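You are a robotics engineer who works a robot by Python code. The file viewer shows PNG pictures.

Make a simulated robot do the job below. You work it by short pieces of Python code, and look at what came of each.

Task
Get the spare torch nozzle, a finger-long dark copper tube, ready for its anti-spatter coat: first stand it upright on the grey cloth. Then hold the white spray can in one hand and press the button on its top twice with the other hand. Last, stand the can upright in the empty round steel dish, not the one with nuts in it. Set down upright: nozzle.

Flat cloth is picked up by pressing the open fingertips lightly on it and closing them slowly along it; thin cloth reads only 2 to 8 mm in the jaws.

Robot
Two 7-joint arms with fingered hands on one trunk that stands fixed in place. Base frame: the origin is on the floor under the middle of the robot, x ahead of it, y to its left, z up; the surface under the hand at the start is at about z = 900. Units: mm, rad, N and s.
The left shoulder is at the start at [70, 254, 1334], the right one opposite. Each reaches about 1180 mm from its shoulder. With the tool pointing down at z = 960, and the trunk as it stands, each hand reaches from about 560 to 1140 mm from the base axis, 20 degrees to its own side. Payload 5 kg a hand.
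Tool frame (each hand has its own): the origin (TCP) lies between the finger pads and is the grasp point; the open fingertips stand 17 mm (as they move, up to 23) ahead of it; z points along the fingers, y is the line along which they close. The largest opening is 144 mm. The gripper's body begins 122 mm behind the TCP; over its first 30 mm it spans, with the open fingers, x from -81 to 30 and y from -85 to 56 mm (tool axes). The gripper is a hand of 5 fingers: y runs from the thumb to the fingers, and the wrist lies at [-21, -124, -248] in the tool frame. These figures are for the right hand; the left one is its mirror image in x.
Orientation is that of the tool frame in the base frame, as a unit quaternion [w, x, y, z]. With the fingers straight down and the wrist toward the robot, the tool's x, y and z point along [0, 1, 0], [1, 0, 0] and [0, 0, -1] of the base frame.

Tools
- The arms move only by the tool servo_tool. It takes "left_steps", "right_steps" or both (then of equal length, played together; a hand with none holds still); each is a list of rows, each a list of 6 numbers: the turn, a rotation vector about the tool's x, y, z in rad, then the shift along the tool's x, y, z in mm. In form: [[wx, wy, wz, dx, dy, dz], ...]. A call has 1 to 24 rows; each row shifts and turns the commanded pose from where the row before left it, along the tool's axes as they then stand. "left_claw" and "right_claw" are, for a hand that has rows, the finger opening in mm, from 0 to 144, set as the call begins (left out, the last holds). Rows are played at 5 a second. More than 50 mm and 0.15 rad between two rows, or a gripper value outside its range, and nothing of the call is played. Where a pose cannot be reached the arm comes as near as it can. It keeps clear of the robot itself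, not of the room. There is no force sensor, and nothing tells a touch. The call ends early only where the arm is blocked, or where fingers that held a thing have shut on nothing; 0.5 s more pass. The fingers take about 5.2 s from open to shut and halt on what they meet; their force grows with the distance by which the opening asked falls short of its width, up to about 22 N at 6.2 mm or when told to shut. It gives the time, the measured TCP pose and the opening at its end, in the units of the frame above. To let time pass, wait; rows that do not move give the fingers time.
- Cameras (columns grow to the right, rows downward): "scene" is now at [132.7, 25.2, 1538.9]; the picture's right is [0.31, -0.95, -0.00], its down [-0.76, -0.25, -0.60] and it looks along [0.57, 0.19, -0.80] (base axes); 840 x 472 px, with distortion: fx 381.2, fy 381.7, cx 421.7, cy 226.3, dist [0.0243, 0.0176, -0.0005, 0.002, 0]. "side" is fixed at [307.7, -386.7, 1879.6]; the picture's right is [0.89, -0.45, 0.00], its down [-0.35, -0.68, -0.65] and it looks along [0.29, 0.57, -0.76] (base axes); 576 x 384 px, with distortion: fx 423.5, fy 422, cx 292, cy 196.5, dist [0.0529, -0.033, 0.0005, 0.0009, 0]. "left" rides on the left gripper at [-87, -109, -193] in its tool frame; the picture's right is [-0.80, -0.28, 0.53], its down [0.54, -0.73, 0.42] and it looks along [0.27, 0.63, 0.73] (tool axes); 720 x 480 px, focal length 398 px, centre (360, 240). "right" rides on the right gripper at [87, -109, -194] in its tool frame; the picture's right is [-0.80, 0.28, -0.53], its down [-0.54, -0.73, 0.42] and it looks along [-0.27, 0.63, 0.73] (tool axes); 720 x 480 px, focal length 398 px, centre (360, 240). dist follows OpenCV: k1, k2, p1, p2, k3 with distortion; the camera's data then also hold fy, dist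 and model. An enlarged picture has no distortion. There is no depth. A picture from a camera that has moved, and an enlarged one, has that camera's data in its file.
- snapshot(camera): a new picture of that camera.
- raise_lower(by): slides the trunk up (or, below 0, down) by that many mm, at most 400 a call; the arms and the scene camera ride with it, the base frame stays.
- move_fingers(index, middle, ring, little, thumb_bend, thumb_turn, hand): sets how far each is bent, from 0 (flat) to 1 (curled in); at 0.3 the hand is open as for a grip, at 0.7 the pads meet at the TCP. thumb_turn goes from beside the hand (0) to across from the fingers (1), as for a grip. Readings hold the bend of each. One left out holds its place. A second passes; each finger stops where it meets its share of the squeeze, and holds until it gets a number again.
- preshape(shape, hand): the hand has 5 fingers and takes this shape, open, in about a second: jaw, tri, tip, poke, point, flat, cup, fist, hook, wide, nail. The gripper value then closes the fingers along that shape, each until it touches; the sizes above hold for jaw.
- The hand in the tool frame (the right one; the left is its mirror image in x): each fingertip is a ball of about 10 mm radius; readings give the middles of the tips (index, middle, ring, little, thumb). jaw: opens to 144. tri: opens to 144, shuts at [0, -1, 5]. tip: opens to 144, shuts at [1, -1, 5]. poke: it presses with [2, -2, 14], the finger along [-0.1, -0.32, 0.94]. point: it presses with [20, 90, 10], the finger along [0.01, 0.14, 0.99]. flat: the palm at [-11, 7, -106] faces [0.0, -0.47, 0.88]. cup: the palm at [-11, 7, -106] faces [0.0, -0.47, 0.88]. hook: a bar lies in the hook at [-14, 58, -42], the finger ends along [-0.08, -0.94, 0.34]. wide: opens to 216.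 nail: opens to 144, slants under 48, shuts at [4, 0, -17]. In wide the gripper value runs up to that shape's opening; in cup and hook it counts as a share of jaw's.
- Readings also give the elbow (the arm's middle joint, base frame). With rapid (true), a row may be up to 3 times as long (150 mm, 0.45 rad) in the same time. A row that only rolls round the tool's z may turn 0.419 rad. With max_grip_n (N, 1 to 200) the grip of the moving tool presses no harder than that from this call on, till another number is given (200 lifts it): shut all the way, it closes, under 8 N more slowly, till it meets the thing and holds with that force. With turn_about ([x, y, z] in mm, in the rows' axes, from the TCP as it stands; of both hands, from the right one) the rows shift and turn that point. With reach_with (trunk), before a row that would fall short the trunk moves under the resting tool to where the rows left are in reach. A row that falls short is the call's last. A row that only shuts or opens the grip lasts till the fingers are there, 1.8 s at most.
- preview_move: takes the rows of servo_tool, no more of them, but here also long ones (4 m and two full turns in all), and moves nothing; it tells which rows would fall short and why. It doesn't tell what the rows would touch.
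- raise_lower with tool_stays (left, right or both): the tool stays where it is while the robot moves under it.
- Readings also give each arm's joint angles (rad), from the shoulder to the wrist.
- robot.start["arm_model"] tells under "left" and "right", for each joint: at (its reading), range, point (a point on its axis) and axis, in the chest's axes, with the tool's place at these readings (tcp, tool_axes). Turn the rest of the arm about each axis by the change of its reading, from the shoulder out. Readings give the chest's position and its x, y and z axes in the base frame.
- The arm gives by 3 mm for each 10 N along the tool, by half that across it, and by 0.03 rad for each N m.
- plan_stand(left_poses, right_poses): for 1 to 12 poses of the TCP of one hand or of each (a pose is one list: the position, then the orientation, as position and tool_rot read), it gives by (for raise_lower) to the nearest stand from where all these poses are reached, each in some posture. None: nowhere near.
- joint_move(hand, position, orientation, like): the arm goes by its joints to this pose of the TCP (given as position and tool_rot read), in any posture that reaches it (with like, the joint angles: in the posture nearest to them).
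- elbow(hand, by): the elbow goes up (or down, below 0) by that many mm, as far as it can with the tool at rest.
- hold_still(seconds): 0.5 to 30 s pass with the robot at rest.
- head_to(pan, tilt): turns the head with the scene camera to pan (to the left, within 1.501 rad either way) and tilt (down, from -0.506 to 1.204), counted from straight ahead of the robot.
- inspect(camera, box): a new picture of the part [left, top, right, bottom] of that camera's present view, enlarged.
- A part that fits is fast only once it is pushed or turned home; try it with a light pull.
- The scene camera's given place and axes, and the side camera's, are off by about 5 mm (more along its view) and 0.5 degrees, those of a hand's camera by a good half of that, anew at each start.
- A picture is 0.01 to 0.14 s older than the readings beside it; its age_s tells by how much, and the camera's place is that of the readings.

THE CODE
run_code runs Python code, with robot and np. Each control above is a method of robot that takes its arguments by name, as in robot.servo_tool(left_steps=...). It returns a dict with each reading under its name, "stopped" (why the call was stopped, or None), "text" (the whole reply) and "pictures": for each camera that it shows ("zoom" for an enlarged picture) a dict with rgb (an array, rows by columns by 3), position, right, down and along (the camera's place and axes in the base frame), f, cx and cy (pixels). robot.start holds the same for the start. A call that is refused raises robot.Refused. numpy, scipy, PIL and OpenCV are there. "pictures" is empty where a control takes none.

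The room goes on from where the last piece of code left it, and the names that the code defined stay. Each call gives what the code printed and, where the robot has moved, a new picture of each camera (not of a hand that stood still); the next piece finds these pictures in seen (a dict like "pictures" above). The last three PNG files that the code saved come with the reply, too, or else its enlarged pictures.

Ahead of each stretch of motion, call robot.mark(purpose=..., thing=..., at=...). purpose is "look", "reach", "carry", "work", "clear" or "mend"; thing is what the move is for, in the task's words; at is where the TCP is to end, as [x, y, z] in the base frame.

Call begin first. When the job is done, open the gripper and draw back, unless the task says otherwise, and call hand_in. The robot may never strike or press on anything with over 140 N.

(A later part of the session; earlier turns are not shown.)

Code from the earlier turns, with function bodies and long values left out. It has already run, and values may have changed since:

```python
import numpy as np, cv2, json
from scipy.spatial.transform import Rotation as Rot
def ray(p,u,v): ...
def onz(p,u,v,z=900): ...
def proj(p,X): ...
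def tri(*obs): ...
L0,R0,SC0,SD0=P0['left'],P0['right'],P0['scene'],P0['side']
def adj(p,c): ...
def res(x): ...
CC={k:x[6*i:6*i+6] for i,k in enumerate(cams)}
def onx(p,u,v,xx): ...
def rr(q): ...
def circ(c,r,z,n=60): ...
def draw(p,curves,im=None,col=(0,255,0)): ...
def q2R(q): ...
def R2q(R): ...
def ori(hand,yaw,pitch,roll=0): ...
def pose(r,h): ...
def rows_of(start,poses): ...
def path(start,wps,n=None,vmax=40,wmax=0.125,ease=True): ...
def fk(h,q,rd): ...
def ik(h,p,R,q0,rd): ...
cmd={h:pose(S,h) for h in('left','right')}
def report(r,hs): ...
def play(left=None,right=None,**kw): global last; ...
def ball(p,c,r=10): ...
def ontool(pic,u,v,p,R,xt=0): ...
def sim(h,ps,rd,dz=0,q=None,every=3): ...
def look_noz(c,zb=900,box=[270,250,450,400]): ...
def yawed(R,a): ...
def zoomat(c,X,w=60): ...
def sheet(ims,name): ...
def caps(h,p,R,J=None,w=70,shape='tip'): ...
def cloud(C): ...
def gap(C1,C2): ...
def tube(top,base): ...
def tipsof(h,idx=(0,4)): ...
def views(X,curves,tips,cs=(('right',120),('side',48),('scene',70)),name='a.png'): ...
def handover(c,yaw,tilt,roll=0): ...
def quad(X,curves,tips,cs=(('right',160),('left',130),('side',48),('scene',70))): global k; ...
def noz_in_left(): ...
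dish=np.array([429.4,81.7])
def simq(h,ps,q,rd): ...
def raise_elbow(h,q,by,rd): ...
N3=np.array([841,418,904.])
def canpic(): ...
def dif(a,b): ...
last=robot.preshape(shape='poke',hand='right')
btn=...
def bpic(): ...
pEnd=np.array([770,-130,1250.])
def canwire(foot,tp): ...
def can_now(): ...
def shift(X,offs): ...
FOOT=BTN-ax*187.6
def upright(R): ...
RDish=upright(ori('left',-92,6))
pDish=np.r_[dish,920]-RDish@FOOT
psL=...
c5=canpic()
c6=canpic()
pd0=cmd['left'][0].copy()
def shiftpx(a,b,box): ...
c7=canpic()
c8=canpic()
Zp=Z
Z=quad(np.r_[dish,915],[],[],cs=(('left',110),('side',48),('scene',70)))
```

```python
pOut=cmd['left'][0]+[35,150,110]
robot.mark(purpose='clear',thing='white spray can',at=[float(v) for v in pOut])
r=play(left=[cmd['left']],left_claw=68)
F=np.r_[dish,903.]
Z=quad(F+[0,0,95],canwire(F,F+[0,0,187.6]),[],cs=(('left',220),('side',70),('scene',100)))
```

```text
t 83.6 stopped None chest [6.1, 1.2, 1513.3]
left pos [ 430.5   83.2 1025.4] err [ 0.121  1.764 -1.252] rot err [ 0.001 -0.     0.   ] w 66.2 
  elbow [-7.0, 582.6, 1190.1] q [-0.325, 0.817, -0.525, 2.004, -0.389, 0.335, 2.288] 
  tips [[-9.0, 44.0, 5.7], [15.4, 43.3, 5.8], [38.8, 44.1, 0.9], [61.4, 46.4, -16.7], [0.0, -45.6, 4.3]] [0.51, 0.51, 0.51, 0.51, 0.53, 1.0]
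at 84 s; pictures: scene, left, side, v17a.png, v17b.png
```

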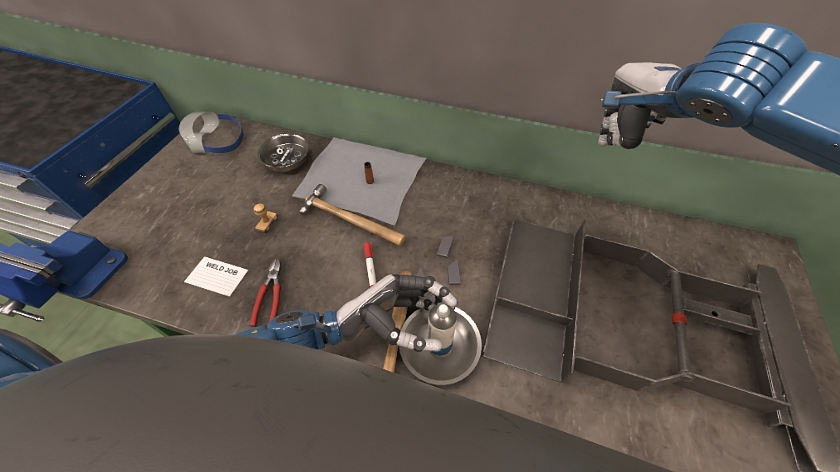

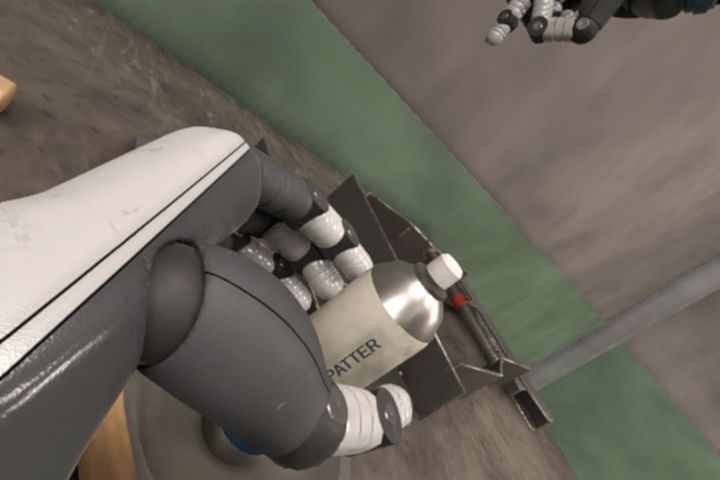

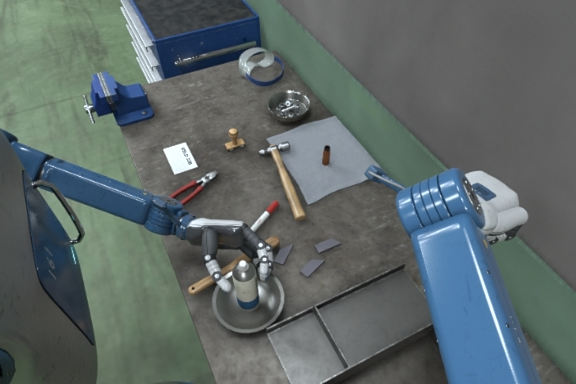

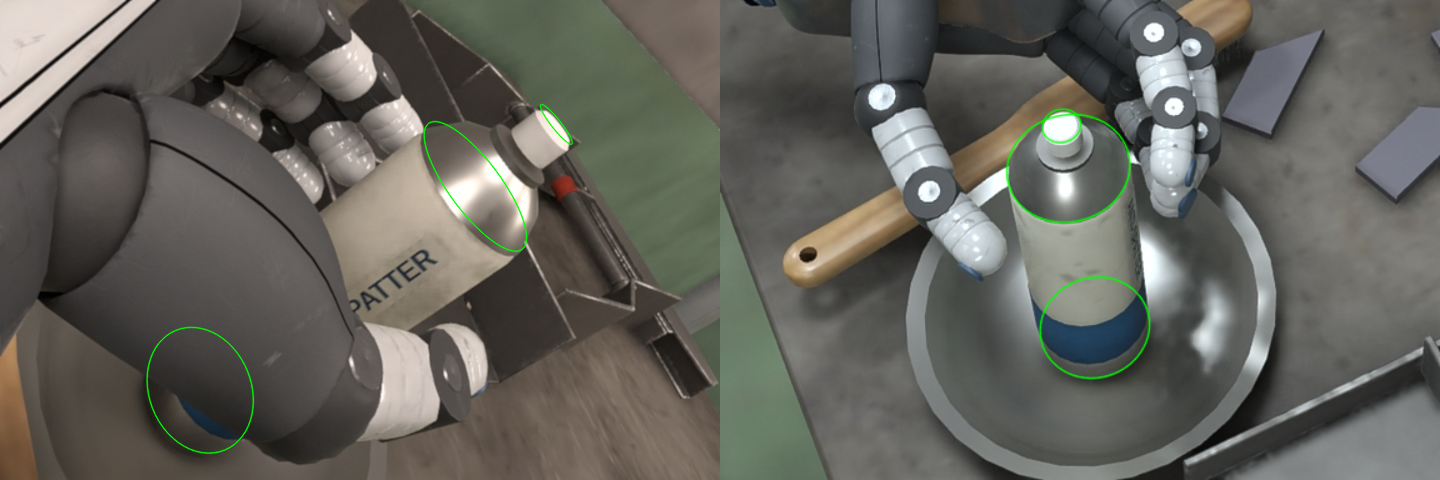

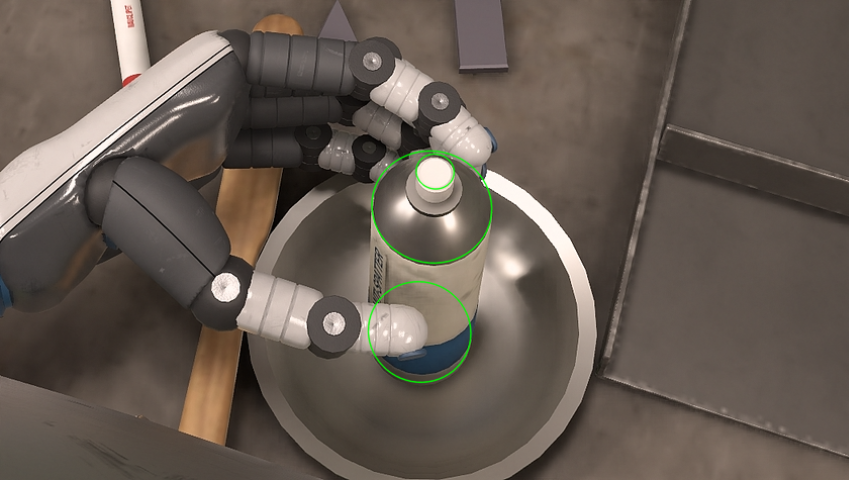

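```python
p0=cmd['left'][0]
psL=path(cmd['left'],[(p0+[2,65,28],RDish),(pOut,RDish)],n=10)
canD=[(np.r_[dish,925],np.r_[dish,1065],26.3)]
print([gap(caps('left',*a,None,110,'jaw'),canD)[0] for a in psL])
pv=robot.preview_move(left_steps=rows_of(cmd['left'],psL))['text'];print(pv)
sim('left',psL,last,every=5)
if 'every row is in reach' in pv:
    r=play(left=psL,left_claw=125)
    za=adj(zoomat('side',N3+[0,0,35],48),CC['side']);zb=adj(zoomat('side',F+[0,0,70],70),CC['side'])
    sheet([draw(za,tube(N3+[0,0,70],N3)),draw(zb,canwire(F,F+[0,0,187.6]))],'end1.png')
    sn=robot.snapshot(camera='side')['pictures']['side'];sheet([SD0['rgb'],sn['rgb'],dif(SD0,sn)],'end2.png')
```

```text
[28, 32, 41, 53, 66, 79, 93, 108, 123, 130]
every row is in reach
left fingertips at the last pose, as now bent (base frame): [[509.0, 223.0, 1145.0], [510.0, 226.0, 1121.0], [511.0, 235.0, 1098.0], [515.0, 254.0, 1079.0], [419.0, 229.0, 1134.0]]
0 [ 430.   90. 1029.] [-0.32  0.83 -0.52  2.   -0.38  0.35  2.3 ] 0.0 elb [  -7.  587. 1192.] wr [ 315.  344. 1033.]
5 [ 440.  184. 1082.] [-0.45  0.99 -0.3   2.04 -0.26  0.45  2.34] 0.0 elb [ -16.  640. 1261.] wr [ 324.  437. 1086.]
9 [ 465.  231. 1137.] [-0.5   1.11 -0.17  2.07 -0.18  0.48  2.41] 0.0 elb [  -4.  670. 1310.] wr [ 350.  485. 1140.]
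t 86.0 stopped None chest [7.4, 0.1, 1514.3]
left pos [ 465.5  230.7 1135.3] err [ 0.121 -0.736 -1.352] rot err [ 0.004 -0.001 -0.001] w 125.1 
  elbow [-2.2, 672.5, 1313.6] q [-0.52, 1.119, -0.155, 2.082, -0.159, 0.475, 2.377] 
  tips [[-9.5, 72.7, 6.2], [15.9, 71.6, 5.7], [38.9, 72.2, 0.0], [60.4, 73.1, -22.5], [0.6, -74.4, 3.8]] [0.35, 0.35, 0.35, 0.36, 0.36, 0.98]
at 86 s; pictures: scene, left, side, end1.png
```

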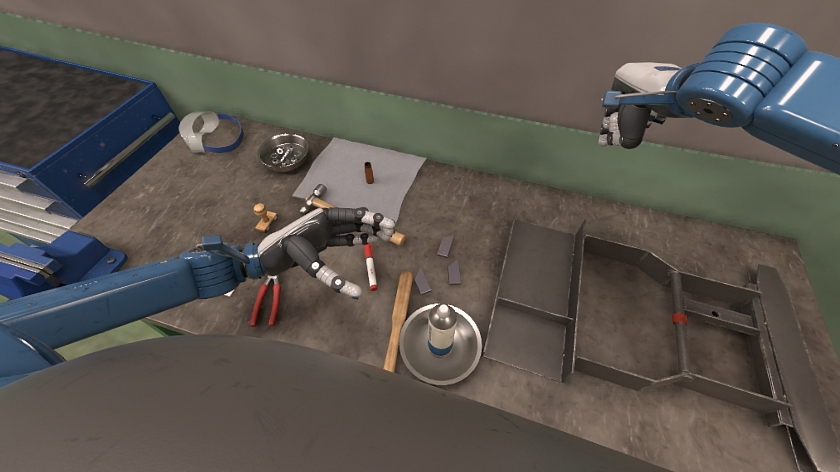

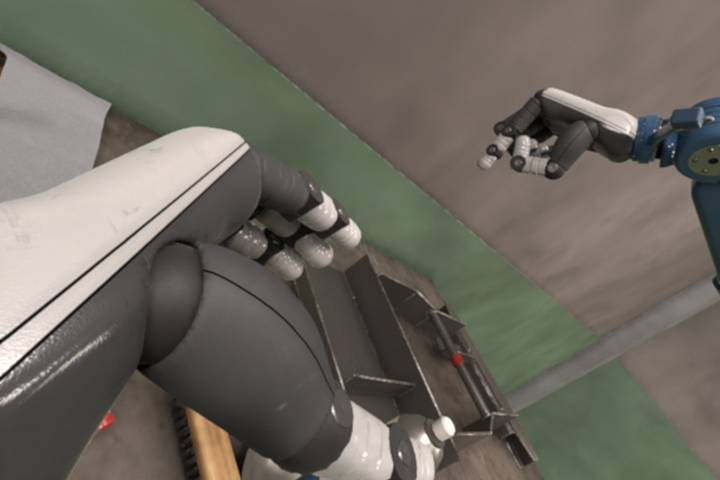

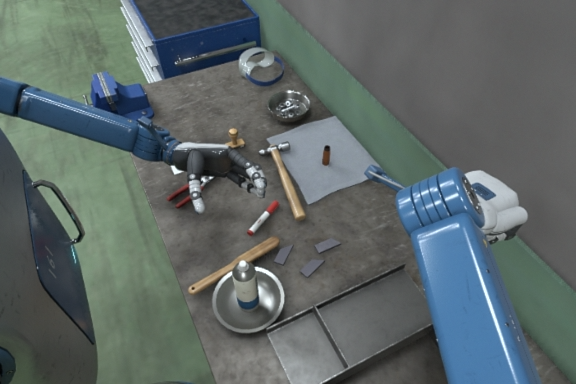

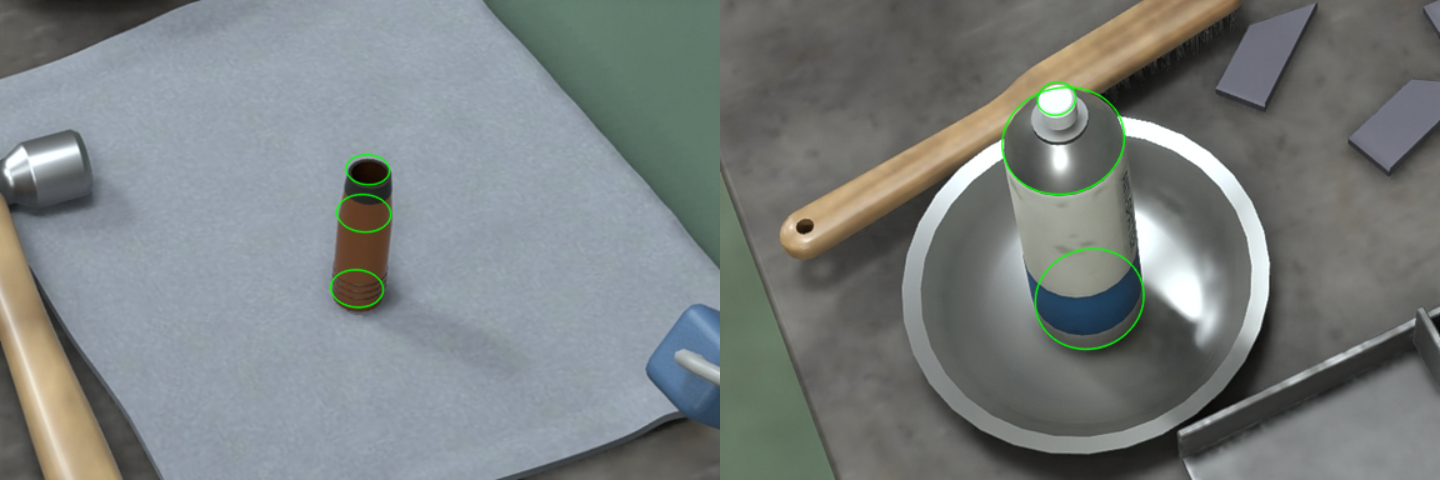

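View /workdir/runs/start0/end2.png

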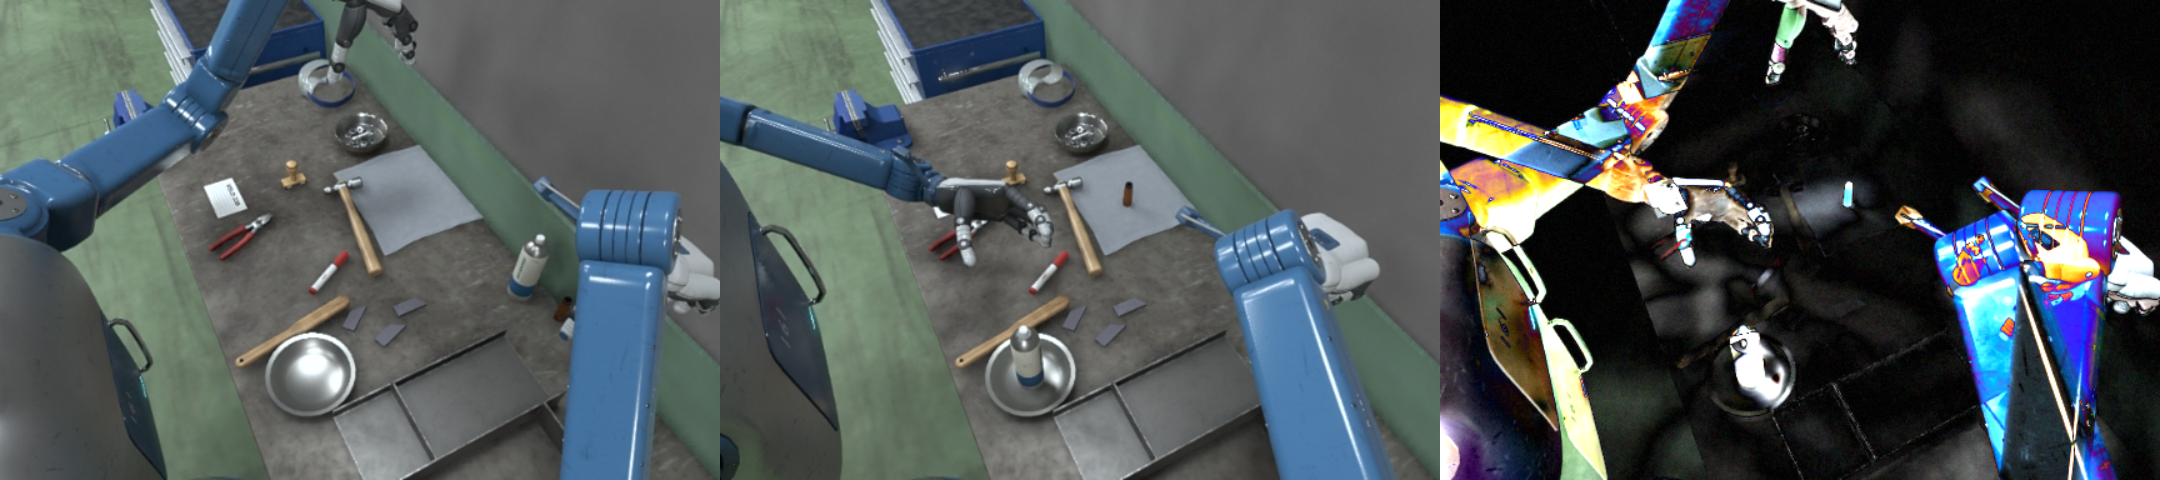

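```python
robot.mark(purpose='clear',thing='button on top of the spray can',at=[float(v) for v in pEnd])
last=robot.preshape(shape='jaw',hand='right');print(last['stopped'],last['right_width'],last['left_width'])
```

```text
None 137.4 125.1
at 87 s; pictures: scene, right, side
```

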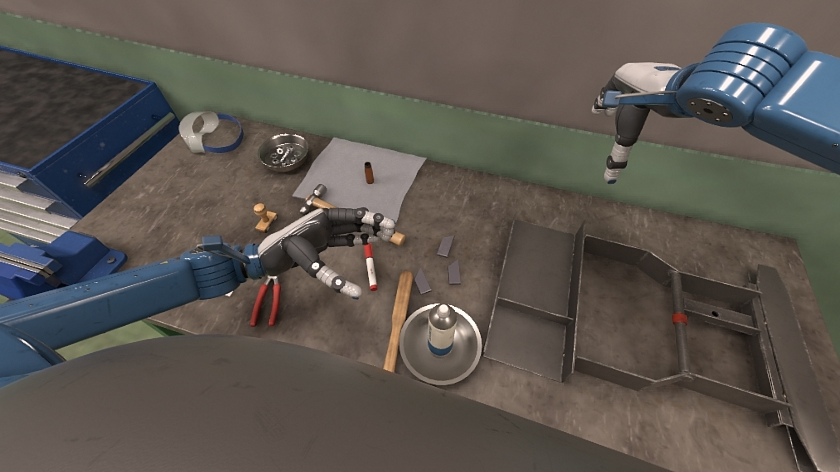

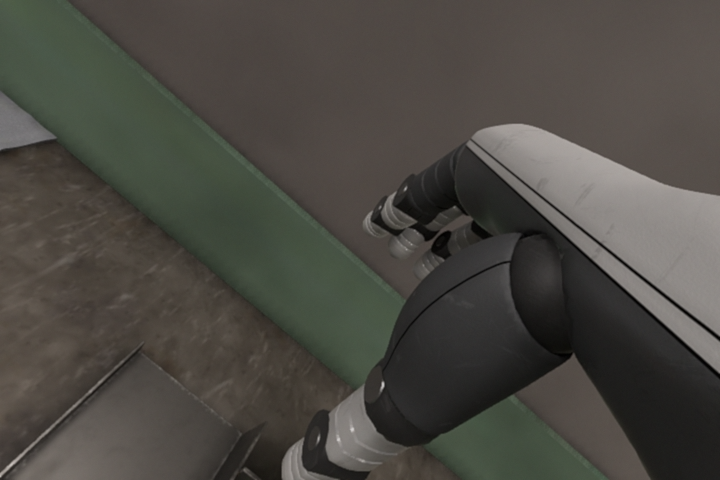

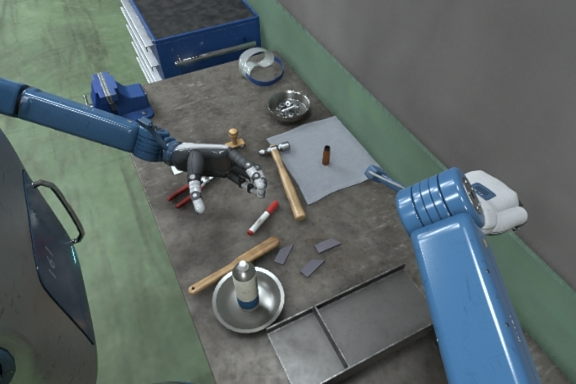

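Request:
hand_in()

```text
Handed in.
```

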